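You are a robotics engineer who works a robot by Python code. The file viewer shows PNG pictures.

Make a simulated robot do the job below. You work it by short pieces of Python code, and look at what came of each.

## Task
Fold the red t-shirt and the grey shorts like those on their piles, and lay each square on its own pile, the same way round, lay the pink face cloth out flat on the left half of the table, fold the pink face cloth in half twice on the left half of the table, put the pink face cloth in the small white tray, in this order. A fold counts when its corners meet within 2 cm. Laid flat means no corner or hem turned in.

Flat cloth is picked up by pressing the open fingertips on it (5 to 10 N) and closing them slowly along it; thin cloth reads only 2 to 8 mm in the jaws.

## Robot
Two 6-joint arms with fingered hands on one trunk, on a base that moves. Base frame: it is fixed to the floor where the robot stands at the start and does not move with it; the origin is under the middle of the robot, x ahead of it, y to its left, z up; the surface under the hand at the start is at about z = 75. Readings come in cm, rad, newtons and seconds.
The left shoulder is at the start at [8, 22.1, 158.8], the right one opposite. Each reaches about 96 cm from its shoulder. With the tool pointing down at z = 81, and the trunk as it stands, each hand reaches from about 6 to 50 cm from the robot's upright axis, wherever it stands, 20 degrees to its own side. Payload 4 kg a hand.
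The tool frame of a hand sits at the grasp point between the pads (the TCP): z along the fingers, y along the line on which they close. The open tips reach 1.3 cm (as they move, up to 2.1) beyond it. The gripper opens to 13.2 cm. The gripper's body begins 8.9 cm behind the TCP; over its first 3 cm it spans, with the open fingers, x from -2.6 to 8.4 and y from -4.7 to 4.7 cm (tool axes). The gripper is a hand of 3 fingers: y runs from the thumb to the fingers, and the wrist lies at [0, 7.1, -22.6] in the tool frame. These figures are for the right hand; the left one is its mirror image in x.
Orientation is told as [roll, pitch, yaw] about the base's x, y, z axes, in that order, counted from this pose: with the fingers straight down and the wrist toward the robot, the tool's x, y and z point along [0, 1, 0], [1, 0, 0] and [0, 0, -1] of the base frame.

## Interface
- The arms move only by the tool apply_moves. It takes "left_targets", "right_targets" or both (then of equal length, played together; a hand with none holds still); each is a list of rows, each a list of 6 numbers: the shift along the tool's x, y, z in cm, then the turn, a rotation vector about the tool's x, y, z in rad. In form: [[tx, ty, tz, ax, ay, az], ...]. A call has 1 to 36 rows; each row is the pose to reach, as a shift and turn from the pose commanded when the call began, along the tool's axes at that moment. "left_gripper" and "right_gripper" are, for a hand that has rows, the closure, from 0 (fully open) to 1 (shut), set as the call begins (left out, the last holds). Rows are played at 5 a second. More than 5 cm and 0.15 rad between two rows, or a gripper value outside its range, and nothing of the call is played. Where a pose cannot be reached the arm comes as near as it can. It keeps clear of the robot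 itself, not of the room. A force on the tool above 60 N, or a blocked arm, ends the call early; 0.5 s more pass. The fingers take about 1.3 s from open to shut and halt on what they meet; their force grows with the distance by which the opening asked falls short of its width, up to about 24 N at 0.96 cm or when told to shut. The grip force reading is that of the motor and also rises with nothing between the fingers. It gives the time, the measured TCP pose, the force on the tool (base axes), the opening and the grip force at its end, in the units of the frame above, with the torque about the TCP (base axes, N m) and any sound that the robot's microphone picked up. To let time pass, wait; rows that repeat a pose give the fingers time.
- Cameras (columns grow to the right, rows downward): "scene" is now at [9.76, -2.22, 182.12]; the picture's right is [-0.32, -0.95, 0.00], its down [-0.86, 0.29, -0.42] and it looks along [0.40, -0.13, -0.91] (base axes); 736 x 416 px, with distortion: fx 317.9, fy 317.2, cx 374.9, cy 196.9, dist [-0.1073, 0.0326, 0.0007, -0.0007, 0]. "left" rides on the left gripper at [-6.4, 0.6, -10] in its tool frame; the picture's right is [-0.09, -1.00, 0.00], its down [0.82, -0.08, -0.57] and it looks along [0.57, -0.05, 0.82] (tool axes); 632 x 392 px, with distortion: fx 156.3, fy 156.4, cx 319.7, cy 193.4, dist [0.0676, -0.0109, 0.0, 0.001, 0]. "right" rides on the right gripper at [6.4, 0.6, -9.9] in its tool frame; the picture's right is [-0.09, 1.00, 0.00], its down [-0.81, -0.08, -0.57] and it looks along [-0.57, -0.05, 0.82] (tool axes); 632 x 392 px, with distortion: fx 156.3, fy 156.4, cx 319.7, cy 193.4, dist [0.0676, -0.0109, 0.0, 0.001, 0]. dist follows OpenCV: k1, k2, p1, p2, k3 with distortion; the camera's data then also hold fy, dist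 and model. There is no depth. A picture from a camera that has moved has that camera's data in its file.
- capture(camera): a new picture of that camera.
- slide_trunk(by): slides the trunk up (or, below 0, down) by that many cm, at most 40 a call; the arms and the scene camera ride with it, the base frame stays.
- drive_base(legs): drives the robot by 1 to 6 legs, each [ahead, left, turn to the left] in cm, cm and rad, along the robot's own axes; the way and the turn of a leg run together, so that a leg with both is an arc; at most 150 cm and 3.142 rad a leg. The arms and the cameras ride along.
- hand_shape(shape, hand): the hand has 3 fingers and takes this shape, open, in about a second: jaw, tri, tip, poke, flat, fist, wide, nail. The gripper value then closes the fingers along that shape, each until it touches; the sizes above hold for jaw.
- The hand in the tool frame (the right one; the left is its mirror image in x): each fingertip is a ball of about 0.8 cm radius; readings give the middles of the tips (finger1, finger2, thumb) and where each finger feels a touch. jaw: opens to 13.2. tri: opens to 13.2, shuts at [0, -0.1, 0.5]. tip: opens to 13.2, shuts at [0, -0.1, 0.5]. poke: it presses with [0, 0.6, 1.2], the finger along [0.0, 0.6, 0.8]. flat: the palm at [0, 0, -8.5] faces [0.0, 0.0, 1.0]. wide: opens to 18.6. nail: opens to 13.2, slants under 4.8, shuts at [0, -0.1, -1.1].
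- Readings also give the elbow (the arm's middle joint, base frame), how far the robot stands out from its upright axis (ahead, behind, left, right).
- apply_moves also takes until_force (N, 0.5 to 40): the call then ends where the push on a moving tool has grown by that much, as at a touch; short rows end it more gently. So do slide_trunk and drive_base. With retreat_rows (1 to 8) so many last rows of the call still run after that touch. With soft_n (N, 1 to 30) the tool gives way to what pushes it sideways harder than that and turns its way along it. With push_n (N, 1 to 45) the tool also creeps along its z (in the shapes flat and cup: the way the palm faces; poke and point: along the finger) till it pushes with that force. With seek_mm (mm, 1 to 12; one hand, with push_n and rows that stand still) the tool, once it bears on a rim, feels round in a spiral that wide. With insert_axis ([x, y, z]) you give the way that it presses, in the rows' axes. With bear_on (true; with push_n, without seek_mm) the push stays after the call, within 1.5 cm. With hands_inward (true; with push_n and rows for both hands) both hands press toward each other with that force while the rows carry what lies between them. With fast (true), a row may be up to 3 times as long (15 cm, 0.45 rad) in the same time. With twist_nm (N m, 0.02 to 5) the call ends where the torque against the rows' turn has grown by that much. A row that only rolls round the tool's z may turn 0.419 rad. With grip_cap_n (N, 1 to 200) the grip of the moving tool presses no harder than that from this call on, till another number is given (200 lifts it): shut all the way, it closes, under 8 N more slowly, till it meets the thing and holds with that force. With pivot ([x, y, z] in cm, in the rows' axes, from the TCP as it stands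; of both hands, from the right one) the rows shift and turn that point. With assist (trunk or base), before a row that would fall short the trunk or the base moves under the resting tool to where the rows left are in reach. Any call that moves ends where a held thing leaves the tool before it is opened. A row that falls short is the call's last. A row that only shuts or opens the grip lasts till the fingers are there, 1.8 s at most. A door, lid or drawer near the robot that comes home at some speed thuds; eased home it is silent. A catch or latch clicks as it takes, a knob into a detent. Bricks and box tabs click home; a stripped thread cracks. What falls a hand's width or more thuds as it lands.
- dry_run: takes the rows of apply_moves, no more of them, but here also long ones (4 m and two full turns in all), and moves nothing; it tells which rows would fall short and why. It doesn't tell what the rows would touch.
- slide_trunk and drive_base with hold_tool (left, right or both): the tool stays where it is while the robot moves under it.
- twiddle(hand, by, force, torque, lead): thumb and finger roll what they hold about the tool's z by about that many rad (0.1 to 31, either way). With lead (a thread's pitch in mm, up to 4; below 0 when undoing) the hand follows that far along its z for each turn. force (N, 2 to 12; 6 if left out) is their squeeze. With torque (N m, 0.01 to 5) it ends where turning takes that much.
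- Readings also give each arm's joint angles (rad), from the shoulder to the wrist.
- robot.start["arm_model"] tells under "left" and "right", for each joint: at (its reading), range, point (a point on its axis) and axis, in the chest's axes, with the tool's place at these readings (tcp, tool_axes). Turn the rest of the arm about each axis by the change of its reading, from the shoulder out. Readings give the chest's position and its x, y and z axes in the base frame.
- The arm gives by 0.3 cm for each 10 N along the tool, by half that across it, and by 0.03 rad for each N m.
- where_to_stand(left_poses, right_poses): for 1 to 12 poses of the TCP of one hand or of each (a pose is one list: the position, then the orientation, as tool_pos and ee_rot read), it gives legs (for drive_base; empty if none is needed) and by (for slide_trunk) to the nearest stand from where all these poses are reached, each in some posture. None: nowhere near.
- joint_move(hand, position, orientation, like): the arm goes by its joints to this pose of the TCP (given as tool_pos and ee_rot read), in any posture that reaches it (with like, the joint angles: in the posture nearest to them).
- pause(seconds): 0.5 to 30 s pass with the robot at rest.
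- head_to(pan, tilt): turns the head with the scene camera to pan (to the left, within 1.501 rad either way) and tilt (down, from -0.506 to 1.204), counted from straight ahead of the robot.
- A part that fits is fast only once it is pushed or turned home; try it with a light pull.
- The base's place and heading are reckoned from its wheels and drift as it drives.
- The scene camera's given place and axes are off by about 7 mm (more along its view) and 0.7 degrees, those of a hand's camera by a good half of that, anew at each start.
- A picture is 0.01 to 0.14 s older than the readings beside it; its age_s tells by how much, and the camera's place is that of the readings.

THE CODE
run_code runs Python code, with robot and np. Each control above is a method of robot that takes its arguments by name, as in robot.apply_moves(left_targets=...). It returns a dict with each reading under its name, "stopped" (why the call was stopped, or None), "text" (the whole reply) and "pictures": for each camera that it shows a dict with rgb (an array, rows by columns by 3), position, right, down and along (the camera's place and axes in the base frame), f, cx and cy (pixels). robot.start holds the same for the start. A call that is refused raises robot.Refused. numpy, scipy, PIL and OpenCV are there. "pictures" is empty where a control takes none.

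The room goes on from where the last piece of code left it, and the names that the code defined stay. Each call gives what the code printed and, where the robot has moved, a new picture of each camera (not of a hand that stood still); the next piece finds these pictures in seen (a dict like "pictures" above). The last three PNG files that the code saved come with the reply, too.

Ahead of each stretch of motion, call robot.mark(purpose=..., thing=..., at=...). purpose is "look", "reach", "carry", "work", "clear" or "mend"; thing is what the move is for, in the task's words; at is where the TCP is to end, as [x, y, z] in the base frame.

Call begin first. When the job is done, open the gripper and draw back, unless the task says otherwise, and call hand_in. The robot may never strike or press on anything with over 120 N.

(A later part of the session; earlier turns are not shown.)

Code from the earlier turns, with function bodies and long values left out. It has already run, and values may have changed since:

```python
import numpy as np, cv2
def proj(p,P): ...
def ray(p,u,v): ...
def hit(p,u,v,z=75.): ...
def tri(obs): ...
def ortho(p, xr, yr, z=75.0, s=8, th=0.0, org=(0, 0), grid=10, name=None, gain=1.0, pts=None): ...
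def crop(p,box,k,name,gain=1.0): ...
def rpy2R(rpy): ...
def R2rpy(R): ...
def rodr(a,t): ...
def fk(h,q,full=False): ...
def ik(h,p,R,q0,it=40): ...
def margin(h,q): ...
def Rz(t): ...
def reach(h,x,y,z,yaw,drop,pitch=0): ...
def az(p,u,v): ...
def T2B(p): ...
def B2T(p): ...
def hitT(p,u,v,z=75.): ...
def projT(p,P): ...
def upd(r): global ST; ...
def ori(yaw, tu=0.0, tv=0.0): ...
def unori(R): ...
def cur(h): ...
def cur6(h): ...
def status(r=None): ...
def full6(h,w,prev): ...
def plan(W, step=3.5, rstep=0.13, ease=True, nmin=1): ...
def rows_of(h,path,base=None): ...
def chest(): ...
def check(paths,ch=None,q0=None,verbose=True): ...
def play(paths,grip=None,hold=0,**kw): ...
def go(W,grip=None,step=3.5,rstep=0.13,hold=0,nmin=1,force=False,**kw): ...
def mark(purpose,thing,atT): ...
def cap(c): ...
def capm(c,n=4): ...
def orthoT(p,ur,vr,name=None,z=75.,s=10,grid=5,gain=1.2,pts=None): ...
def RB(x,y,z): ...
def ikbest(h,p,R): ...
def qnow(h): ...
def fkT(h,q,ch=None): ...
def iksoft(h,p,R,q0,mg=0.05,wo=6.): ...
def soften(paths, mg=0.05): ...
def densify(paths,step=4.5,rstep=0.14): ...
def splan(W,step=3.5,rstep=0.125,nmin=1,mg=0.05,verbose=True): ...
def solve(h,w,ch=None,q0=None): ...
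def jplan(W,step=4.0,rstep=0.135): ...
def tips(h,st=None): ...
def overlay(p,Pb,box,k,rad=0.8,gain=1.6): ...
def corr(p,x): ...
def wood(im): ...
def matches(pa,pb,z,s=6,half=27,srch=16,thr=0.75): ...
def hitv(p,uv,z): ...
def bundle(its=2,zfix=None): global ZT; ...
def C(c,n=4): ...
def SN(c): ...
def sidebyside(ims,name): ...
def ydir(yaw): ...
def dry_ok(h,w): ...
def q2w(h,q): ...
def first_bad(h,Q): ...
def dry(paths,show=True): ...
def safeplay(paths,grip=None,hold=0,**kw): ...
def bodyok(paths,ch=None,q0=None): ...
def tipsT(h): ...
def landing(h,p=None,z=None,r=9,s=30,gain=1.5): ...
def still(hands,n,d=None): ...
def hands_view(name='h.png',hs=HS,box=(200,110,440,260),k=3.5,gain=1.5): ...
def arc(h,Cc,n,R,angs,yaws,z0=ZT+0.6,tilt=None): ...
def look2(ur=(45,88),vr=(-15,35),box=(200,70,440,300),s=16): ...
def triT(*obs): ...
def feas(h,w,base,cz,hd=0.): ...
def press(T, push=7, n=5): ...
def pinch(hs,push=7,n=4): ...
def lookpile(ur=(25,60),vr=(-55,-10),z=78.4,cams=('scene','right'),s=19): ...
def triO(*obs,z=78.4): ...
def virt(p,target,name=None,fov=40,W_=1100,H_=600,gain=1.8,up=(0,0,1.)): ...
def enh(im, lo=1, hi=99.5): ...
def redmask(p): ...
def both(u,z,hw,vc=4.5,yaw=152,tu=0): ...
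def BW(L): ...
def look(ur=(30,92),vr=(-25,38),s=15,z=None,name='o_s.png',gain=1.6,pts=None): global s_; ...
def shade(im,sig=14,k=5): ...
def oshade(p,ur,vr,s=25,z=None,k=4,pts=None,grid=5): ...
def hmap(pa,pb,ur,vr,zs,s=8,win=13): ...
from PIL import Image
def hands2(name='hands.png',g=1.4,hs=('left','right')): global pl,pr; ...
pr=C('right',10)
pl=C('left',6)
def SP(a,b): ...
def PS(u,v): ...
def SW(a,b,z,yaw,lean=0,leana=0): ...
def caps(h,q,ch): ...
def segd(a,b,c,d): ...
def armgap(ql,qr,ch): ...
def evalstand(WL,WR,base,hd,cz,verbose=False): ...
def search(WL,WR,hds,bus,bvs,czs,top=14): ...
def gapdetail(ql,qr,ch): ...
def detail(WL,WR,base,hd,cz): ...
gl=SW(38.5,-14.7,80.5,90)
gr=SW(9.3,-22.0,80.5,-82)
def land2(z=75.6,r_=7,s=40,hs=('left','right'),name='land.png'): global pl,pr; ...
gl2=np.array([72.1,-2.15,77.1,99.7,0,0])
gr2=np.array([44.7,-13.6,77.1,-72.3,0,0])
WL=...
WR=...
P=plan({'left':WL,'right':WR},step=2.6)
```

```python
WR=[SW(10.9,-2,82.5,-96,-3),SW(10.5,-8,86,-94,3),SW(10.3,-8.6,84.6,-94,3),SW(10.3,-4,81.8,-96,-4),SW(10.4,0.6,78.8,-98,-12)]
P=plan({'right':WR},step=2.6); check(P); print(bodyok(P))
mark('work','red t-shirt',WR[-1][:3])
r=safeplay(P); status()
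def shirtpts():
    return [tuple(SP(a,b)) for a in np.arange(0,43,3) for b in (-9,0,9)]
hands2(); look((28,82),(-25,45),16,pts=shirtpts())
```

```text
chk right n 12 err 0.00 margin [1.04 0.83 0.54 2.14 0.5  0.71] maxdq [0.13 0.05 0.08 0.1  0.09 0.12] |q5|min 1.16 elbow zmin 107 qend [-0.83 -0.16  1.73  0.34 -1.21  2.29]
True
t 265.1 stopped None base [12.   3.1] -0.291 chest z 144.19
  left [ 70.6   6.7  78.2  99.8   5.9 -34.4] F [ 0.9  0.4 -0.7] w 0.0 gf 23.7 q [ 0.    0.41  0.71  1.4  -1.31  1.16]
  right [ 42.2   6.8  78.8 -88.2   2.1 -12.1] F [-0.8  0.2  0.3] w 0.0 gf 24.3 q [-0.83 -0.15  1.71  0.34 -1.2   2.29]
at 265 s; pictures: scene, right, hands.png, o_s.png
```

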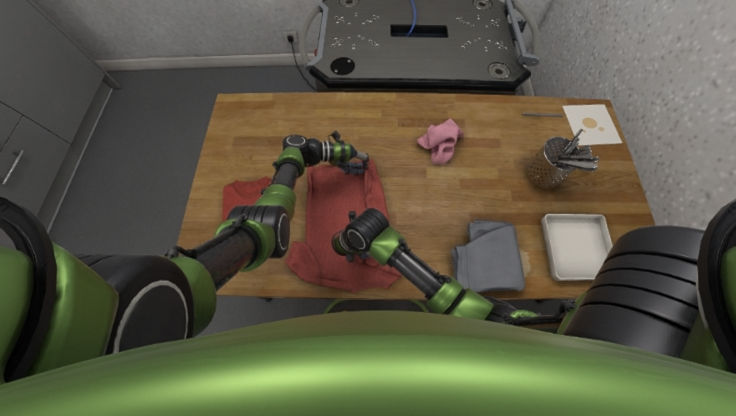

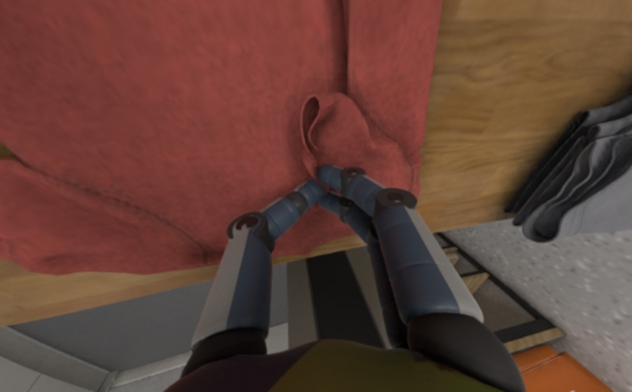

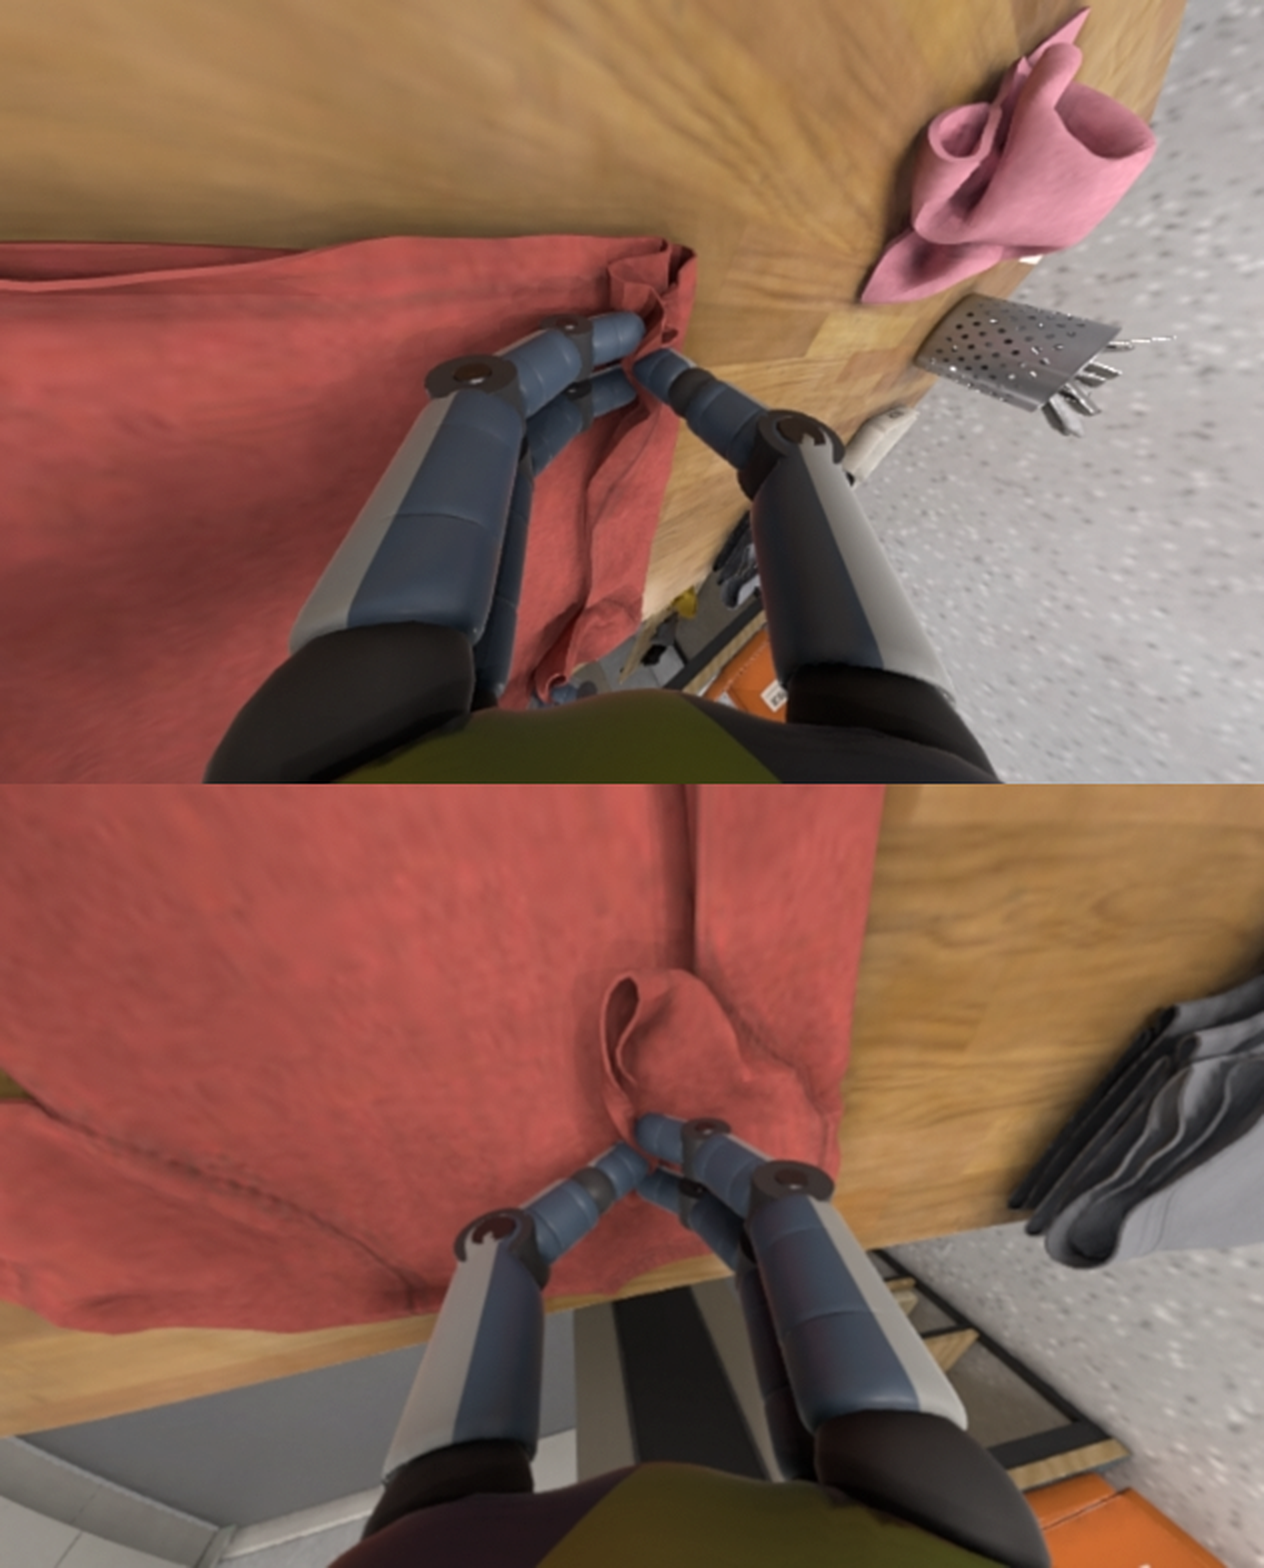

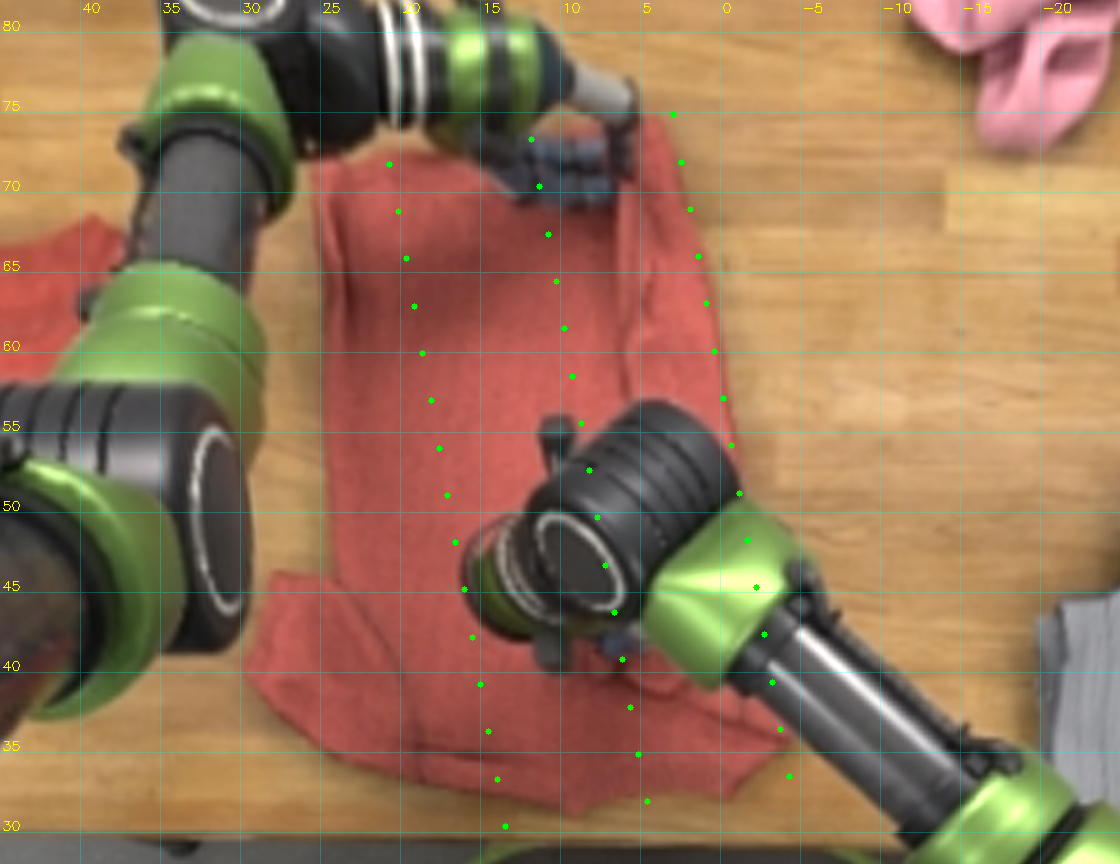

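```python
mark('clear','red t-shirt',[60,30,88])
r=upd(robot.apply_moves(**still(['left'],1),left_gripper=0.8))
WL=[SW(38.4,-2.3,78.3,90,-35),SW(38.0,2,81,90,-28),SW(35,12,86,90,-10)]
WR=[SW(10.4,0.7,78.7,-98,-16),SW(10.4,0.8,78.5,-98,-24),SW(10.4,0.9,78.3,-98,-33)]
detail(WL,WR,(12,3.1),0,144.1)
P=plan({'left':WL,'right':WR},step=3.0); check(P); print(bodyok(P))
r=safeplay(P); status()
r=upd(robot.apply_moves(**still(['right'],1),right_gripper=0.8))
WL=[SW(33,15,87,90,-5),SW(28,20,88,90,0),SW(24,23,88,90,0)]
WR=[SW(10.4,3.3,78.4,-98,-33),SW(11,5,81.5,-97,-25),SW(20,-2,89,-92,-5)]
detail(WL,WR,(12,3.1),0,144.1)
P=plan({'left':WL,'right':WR},step=3.2); check(P); print(bodyok(P))
r=safeplay(P); status()
hands2(); look((28,82),(-25,45),16,pts=shirtpts())
```

```text
left [[ 0.04  0.38  0.75  1.38 -1.35  1.18]
 [ 0.09  0.28  1.07  1.21 -1.42  1.4 ]
 [ 0.18  0.14  1.54  0.87 -1.65  1.65]]
right [[-0.87 -0.13  1.7   0.27 -1.24  2.35]
 [-0.94 -0.07  1.63  0.14 -1.31  2.44]
 [-1.02  0.    1.52  0.01 -1.38  2.52]]
[(7.2, 'elb', 'wristball'), (8.1, 'upper', 'wristball')]
[(4.7, 'elb', 'wristball'), (6.0, 'upper', 'wristball')]
[(2.8, 'elb', 'wristball'), (4.4, 'fore', 'wristball')]
 chk left n 8 err 0.02 margin [1.68 1.29 0.7  1.47 0.36 1.36] maxdq [0.05 0.07 0.2  0.11 0.06 0.14] |q5|min 1.31 elbow zmin 108 qend [ 0.19  0.14  1.54  0.87 -1.65  1.64]
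 chk right n 8 err 0.01 margin [0.85 1.01 0.86 2.56 0.63 0.48] maxdq [0.05 0.04 0.04 0.08 0.04 0.06] |q5|min 1.19 elbow zmin 107 qend [-1.02  0.01  1.52  0.01 -1.38  2.52]
True
t 268.8 stopped None base [12.   3.1] -0.289 chest z 144.1
  left [ 64.3  22.7  86.  100.3   1.7 -10.2] F [ 0.2 -0.8  0.6] w 2.69 gf 0.0 q [ 0.2   0.14  1.52  0.88 -1.65  1.63]
  right [ 42.    7.3  78.2 -88.    5.6 -32.1] F [-0.6 -0.9 -0.4] w 0.0 gf 24.2 q [-1.02  0.01  1.51  0.01 -1.36  2.53]
left [[ 0.21  0.08  1.66  0.79 -1.72  1.67]
 [ 0.3  -0.04  1.84  0.72 -1.83  1.63]
 [ 0.4  -0.13  1.94  0.72 -1.9   1.55]]
right [[-1.06  0.05  1.47  0.01 -1.38  2.57]
 [-1.02  0.02  1.61  0.12 -1.39  2.51]
 [-0.55  0.01  1.83  0.56 -1.58  2.06]]
[(1.0, 'elb', 'wristball'), (2.5, 'fore', 'wristball')]
[(3.7, 'elb', 'wristball'), (5.0, 'fore', 'wristball')]
[(14.1, 'thumb', 'thumb'), (14.5, 'body', 'body')]
 chk left n 10 err 0.02 margin [1.47 1.03 0.63 2.02 0.1  1.33] maxdq [0.05 0.05 0.09 0.06 0.05 0.04] |q5|min 1.65 elbow zmin 106 qend [ 0.4  -0.12  1.94  0.72 -1.9   1.56]
 chk right n 10 err 0.01 margin [0.81 1.14 0.73 2.31 0.43 0.44] maxdq [0.1  0.04 0.12 0.1  0.05 0.11] |q5|min 1.36 elbow zmin 107 qend [-0.54  0.02  1.83  0.56 -1.58  2.06]
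True
t 272.5 stopped None base [12.   3.1] -0.291 chest z 144.1
  left [51.4 31.1 88.  99.8  0.4  0.4] F [-0.4  0.5  0.9] w 2.69 gf 0.1 q [ 0.4  -0.14  1.94  0.72 -1.89  1.54]
  right [ 51.8   6.2  89.1 -82.2   0.5  -5.1] F [ 0.2 -0.2  0.3] w 2.71 gf 0.1 q [-0.56  0.02  1.83  0.55 -1.56  2.07]
at 273 s; pictures: scene, right, left, hands.png, o_s.png
```

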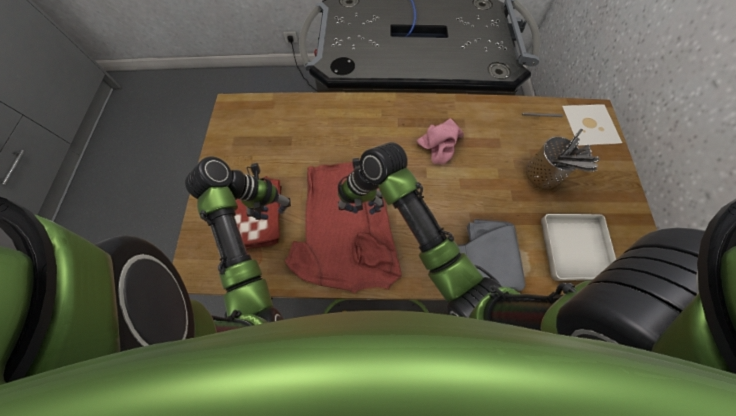

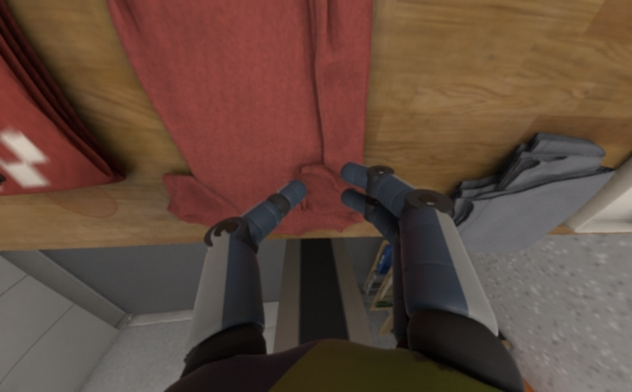

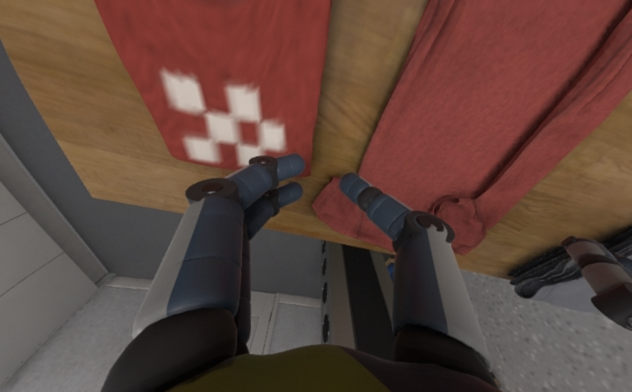

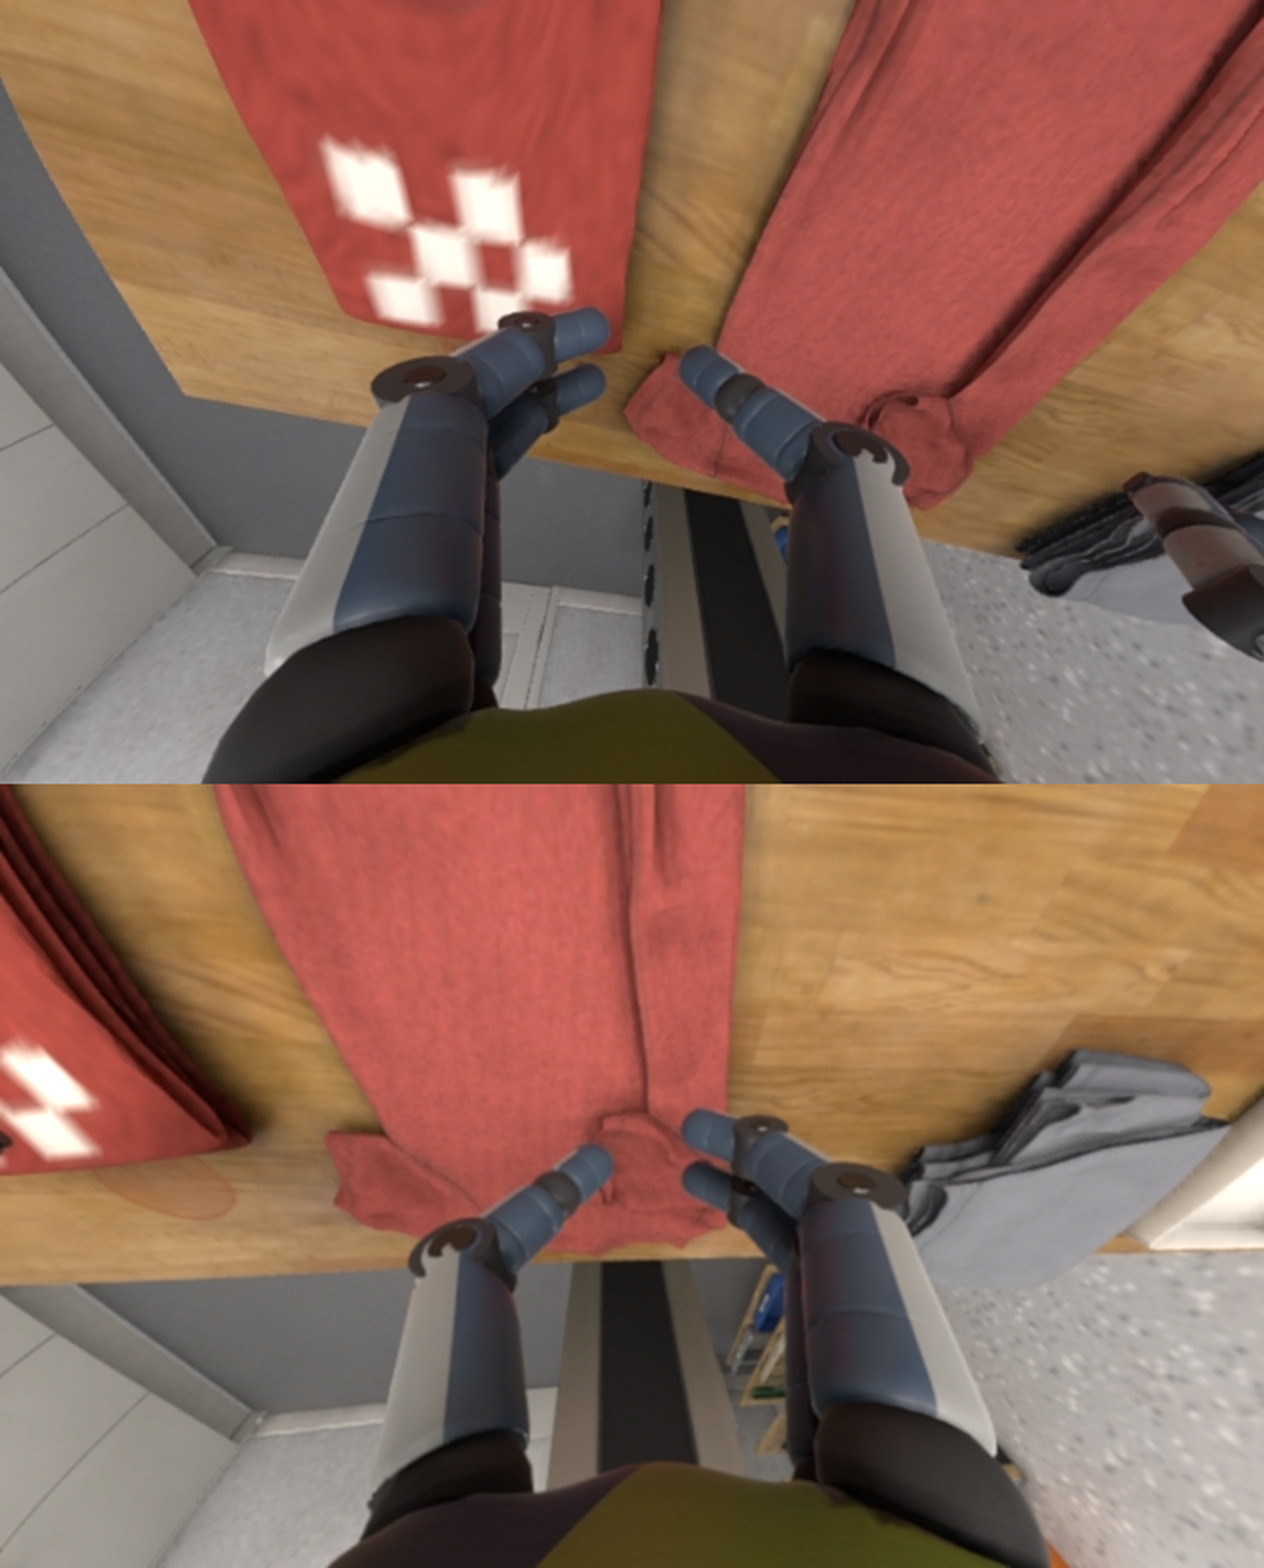

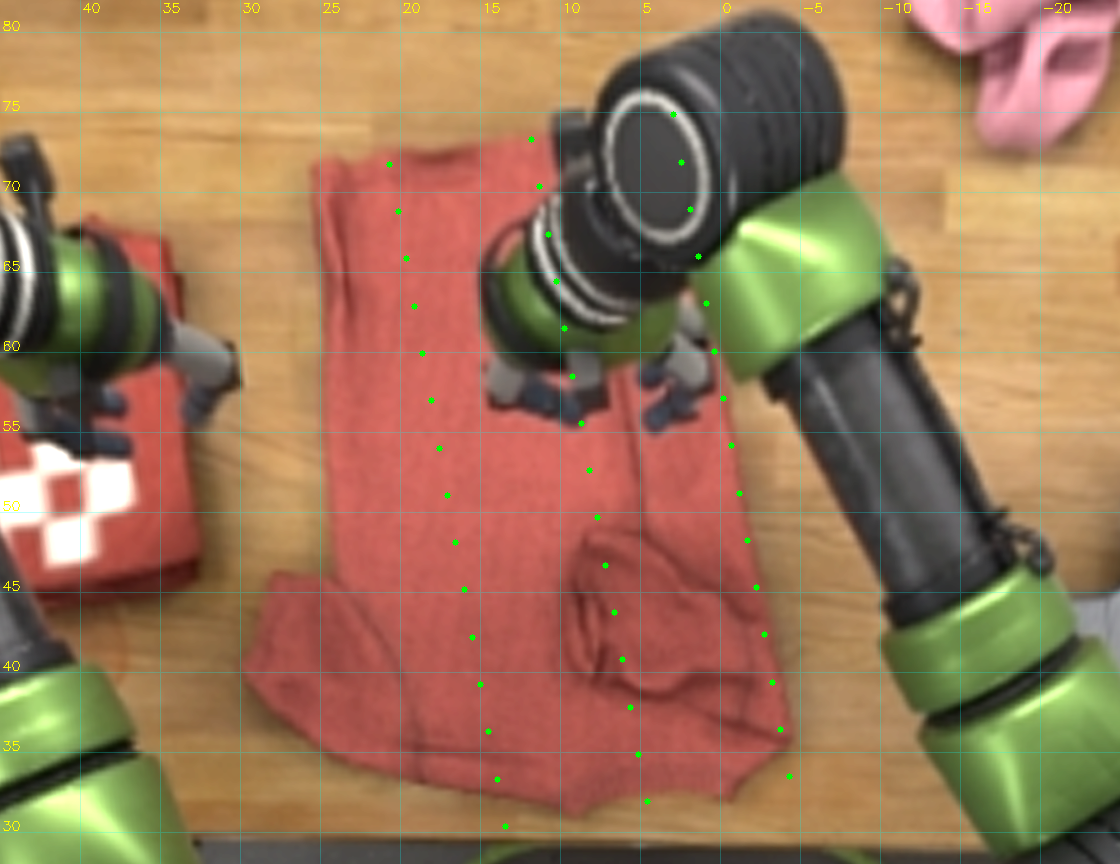

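```python
s_=C('scene',10); pl=C('left',8); pr=C('right',8)
a=oshade(s_,(28,54),(-8,34),s=28,z=75.8,k=3)
Image.fromarray(np.array(a).astype(np.uint8)).save('a.png')
virt(pl,[43,5,76],'b.png',fov=30,W_=1000,H_=700)
virt(pr,[42,12,76],'c.png',fov=60,W_=1200,H_=700)
```

```text
at 273 s; pictures: a.png, b.png, c.png
```

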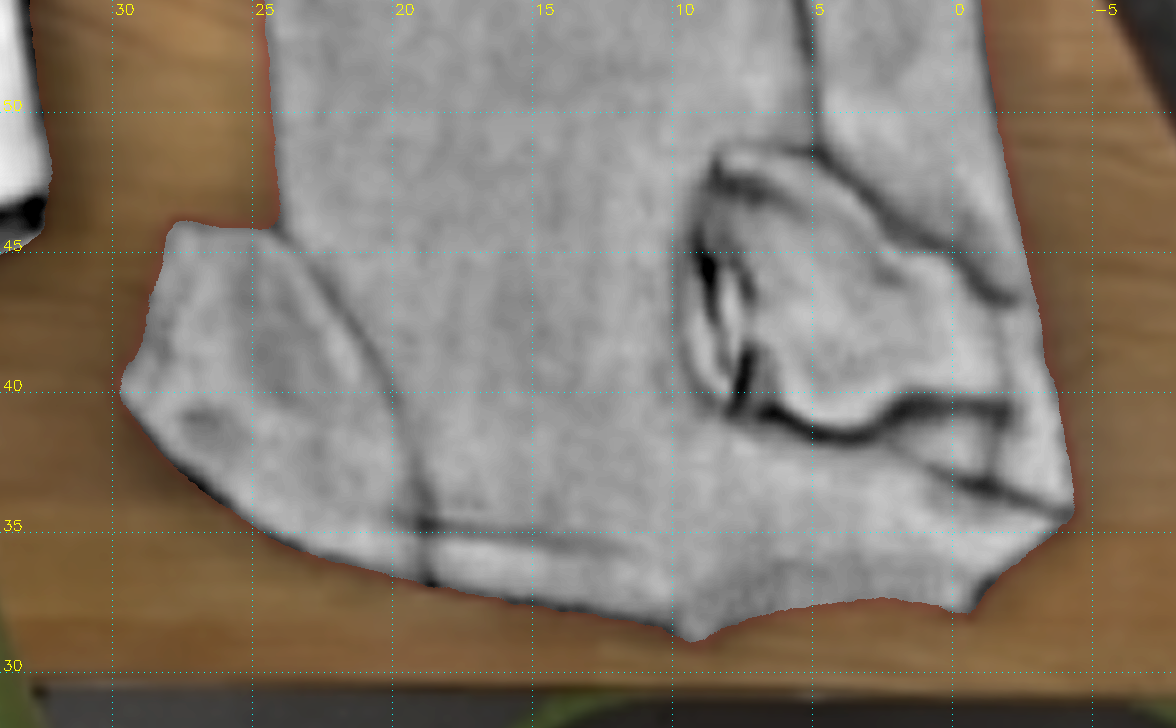

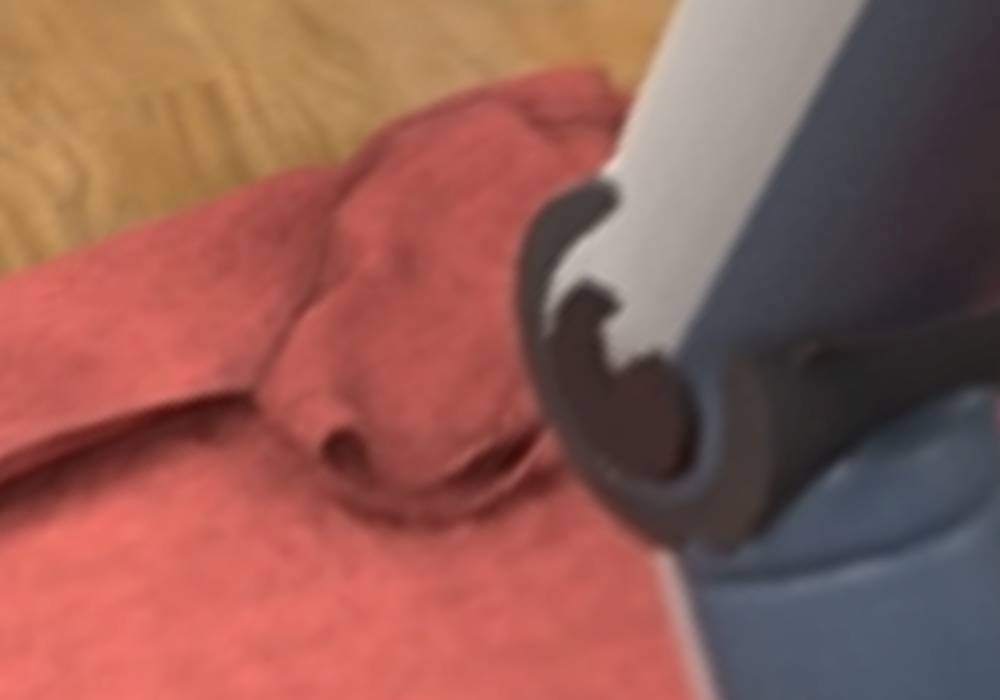

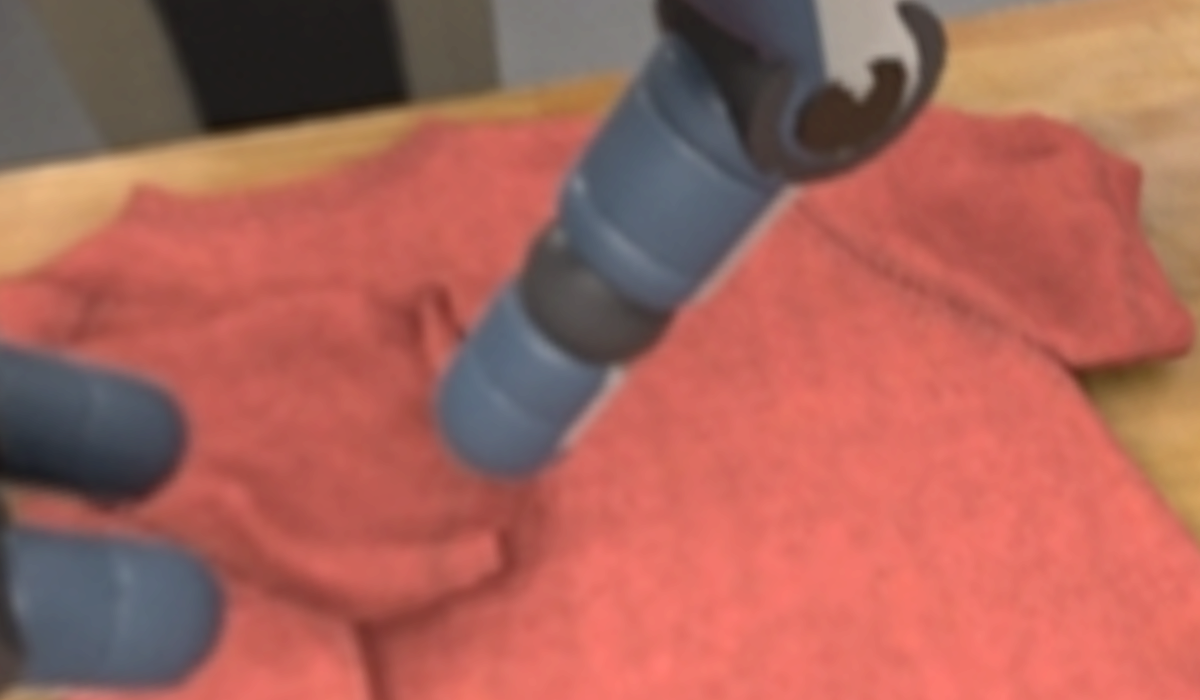

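```python
WLl=[SW(12.8,22.3,76.6,90),SW(12.5,21.5,80,90),SW(12.3,9.5,86.8,90,-5),SW(12.3,-1.0,79.3,90,12)]
WRl=[SW(40.8,13.3,76.6,-90),SW(40.5,15,77.8,-90),SW(40.3,9.3,80.8,-90,13),SW(40.2,5.5,78.2,-90,35)]
res=search(WLl,WRl,(10,15,20,25),(11,12.5,14),(-2,0,2,4),(144.1,))
```

```text
(25, 14, 0, 144.1, 0.29, 5.8, -0.89, -0.3)
(25, 11, 0, 144.1, 0.31, 5.7, -0.85, -0.26)
(25, 12.5, 0, 144.1, 0.3, 5.7, -0.87, -0.28)
(20, 14, 0, 144.1, 0.28, 6.4, -0.83, -0.38)
(20, 12.5, 2, 144.1, 0.34, 5.4, -0.86, -0.34)
(20, 14, 2, 144.1, 0.33, 5.4, -0.88, -0.36)
(25, 12.5, -2, 144.1, 0.26, 6.7, -0.82, -0.3)
(15, 12.5, 4, 144.1, 0.25, 5.4, -0.85, -0.4)
(15, 14, 4, 144.1, 0.37, 5.0, -0.87, -0.41)
(25, 14, -2, 144.1, 0.25, 6.8, -0.84, -0.32)
(15, 14, 2, 144.1, 0.24, 6.0, -0.82, -0.44)
(25, 14, 2, 144.1, 0.34, 4.8, -0.94, -0.27)
(20, 11, 4, 144.1, 0.33, 4.7, -0.89, -0.29)
(25, 11, 2, 144.1, 0.35, 4.7, -0.9, -0.23)
at 273 s; pictures: none, as the robot has not moved
```

```python
gl=SW(12.8,22.3,80.5,88); gr=SW(40.6,13.0,80.8,-90)
mark('reach','red t-shirt',gr[:3])
r=upd(robot.drive_base(legs=[[0.2,-0.8,np.radians(20)]])); status()
P=plan({'left':[gl+[0,2,3,4,0,0],gl],'right':[gr+[-3,-0.5,3,3,0,0],gr]},step=4.0); check(P); print(bodyok(P))
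r=safeplay(P,grip={'left':0.8,'right':0.8}); status()
land2()
hands2()
```

```text
t 274.2 stopped None base [12.2  2.3] 0.073 chest z 144.09
  left [ 39.2  42.4  88.1 120.1   0.2   0.3] F [0.5 0.  0.1] w 2.69 gf 0.0 q [ 0.4  -0.14  1.94  0.72 -1.89  1.54]
  right [ 48.3  19.3  89.1 -61.8   2.3  -4.6] F [ 0.3 -0.2 -0.2] w 2.71 gf 0.0 q [-0.56  0.02  1.83  0.55 -1.56  2.07]
 chk left n 8 err 0.02 margin [1.49 0.93 0.6  2.14 0.11 1.45] maxdq [0.07 0.02 0.06 0.01 0.04 0.04] |q5|min 1.71 elbow zmin 106 qend [-0.02 -0.23  1.81  0.69 -1.71  1.43]
 chk right n 8 err 0.00 margin [1.34 1.2  0.77 2.18 0.44 0.94] maxdq [0.05 0.09 0.18 0.02 0.09 0.05] |q5|min 1.14 elbow zmin 107 qend [-0.29  0.51  0.89  0.68 -1.14  1.83]
True
t 276.7 stopped None base [12.2  2.3] 0.073 chest z 144.18
  left [40.7 28.8 80.2 98.2 -0.  -0.1] F [-0.2  0.1 -0.3] w 2.69 gf 0.0 q [-0.01 -0.22  1.8   0.69 -1.7   1.42]
  right [ 69.6  24.3  80.9 -80.    0.1  -0.1] F [-0.1  0.3 -0.5] w 2.71 gf 0.0 q [-0.29  0.51  0.89  0.68 -1.13  1.83]
at 277 s; pictures: scene, right, left, land.png, hands.png
```

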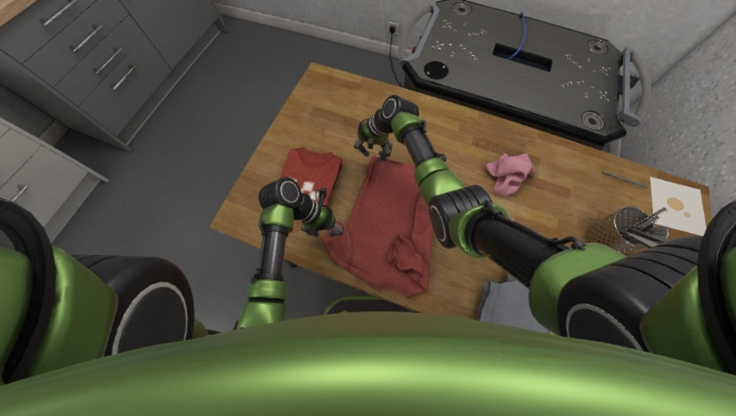

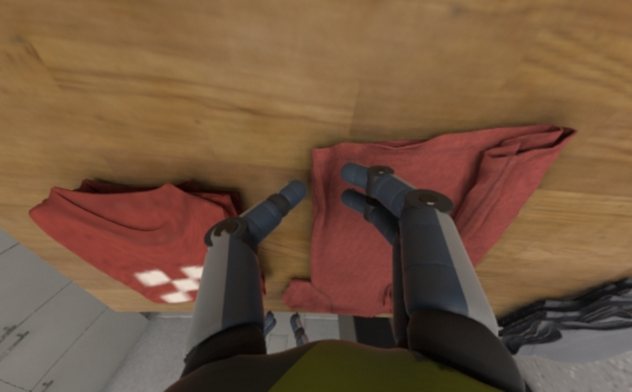

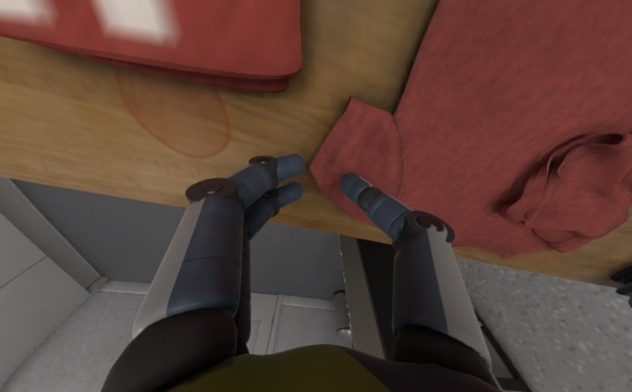

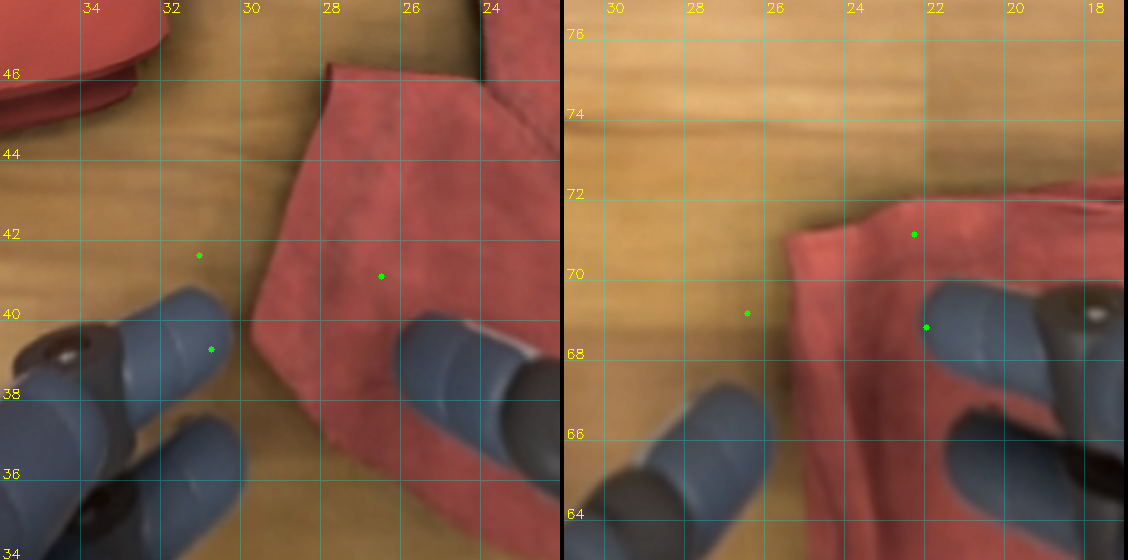

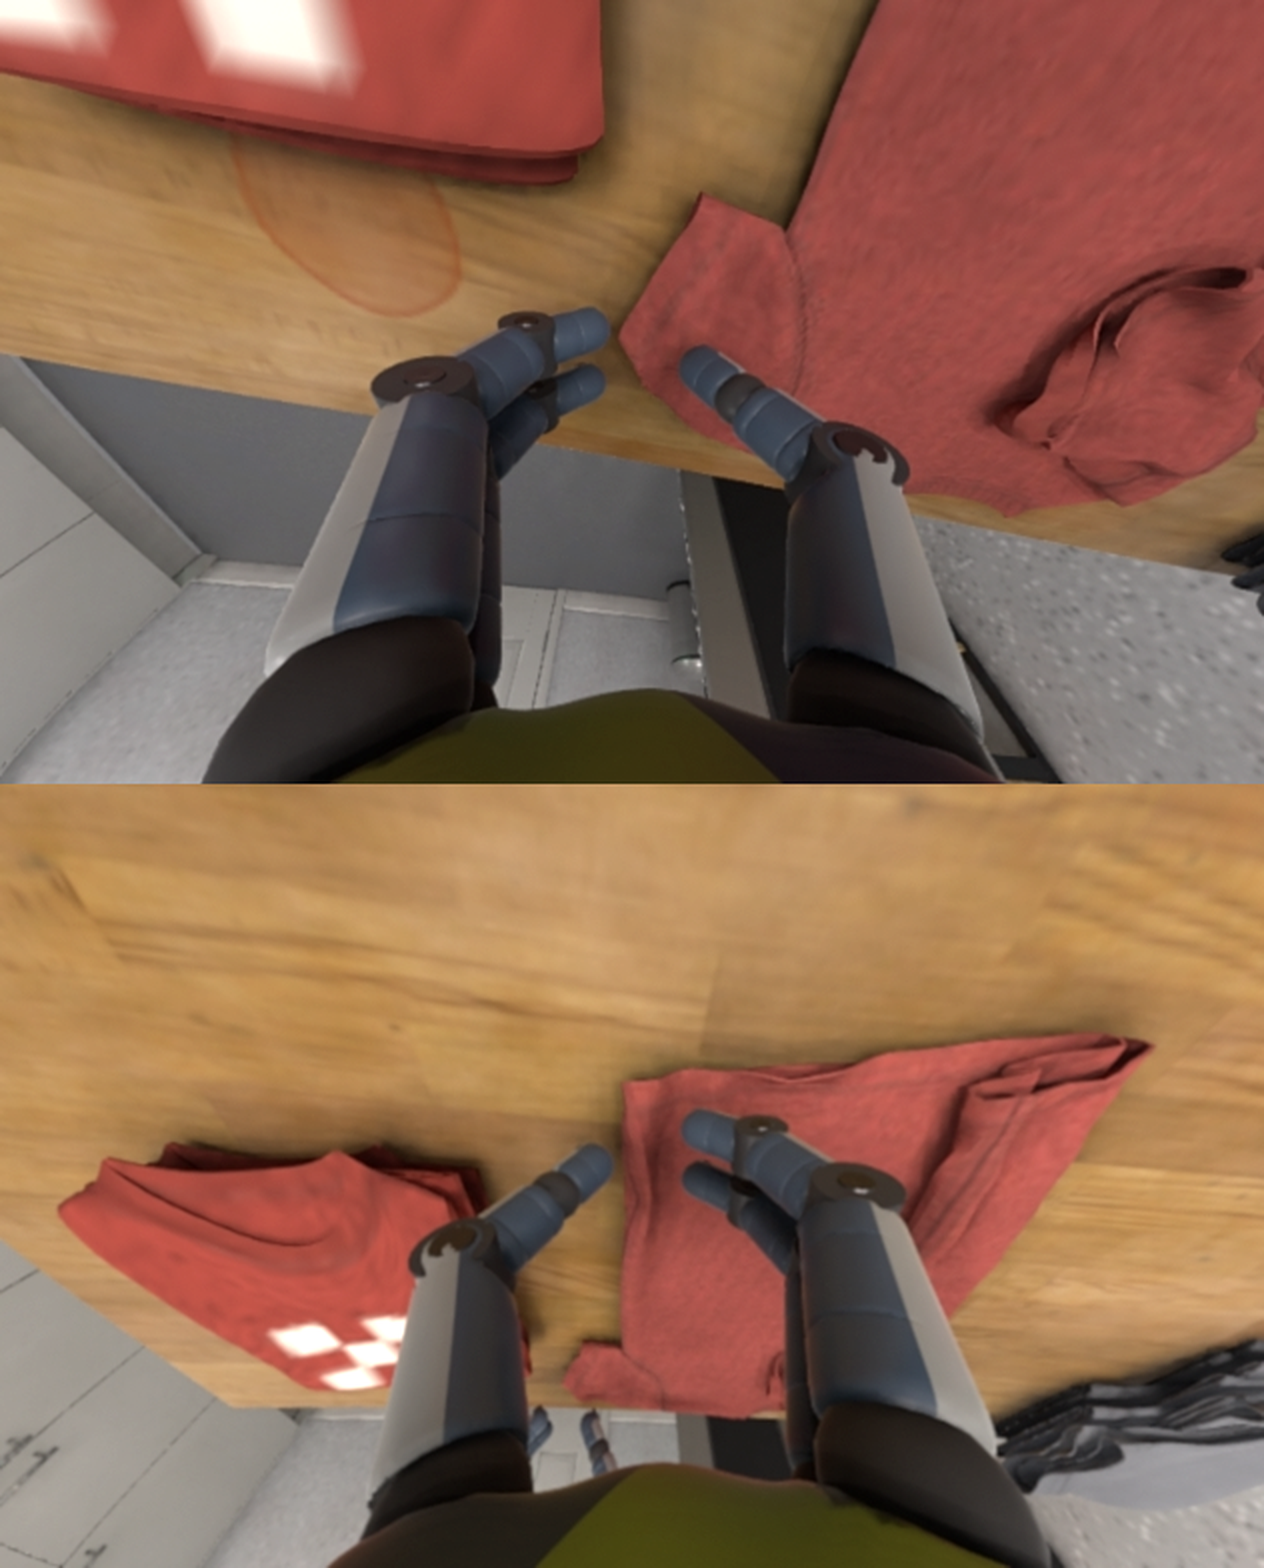

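```python
s_=C('scene',10); pr=C('right',10)
crop(pr,(280,120,400,260),8,'a.png',gain=1.7)
virt(s_,[66,22,76],'b.png',fov=14,W_=900,H_=800)
crop(pr,(400,100,600,240),6,'c.png',gain=1.7)
```

```text
at 277 s; pictures: a.png, b.png, c.png
```

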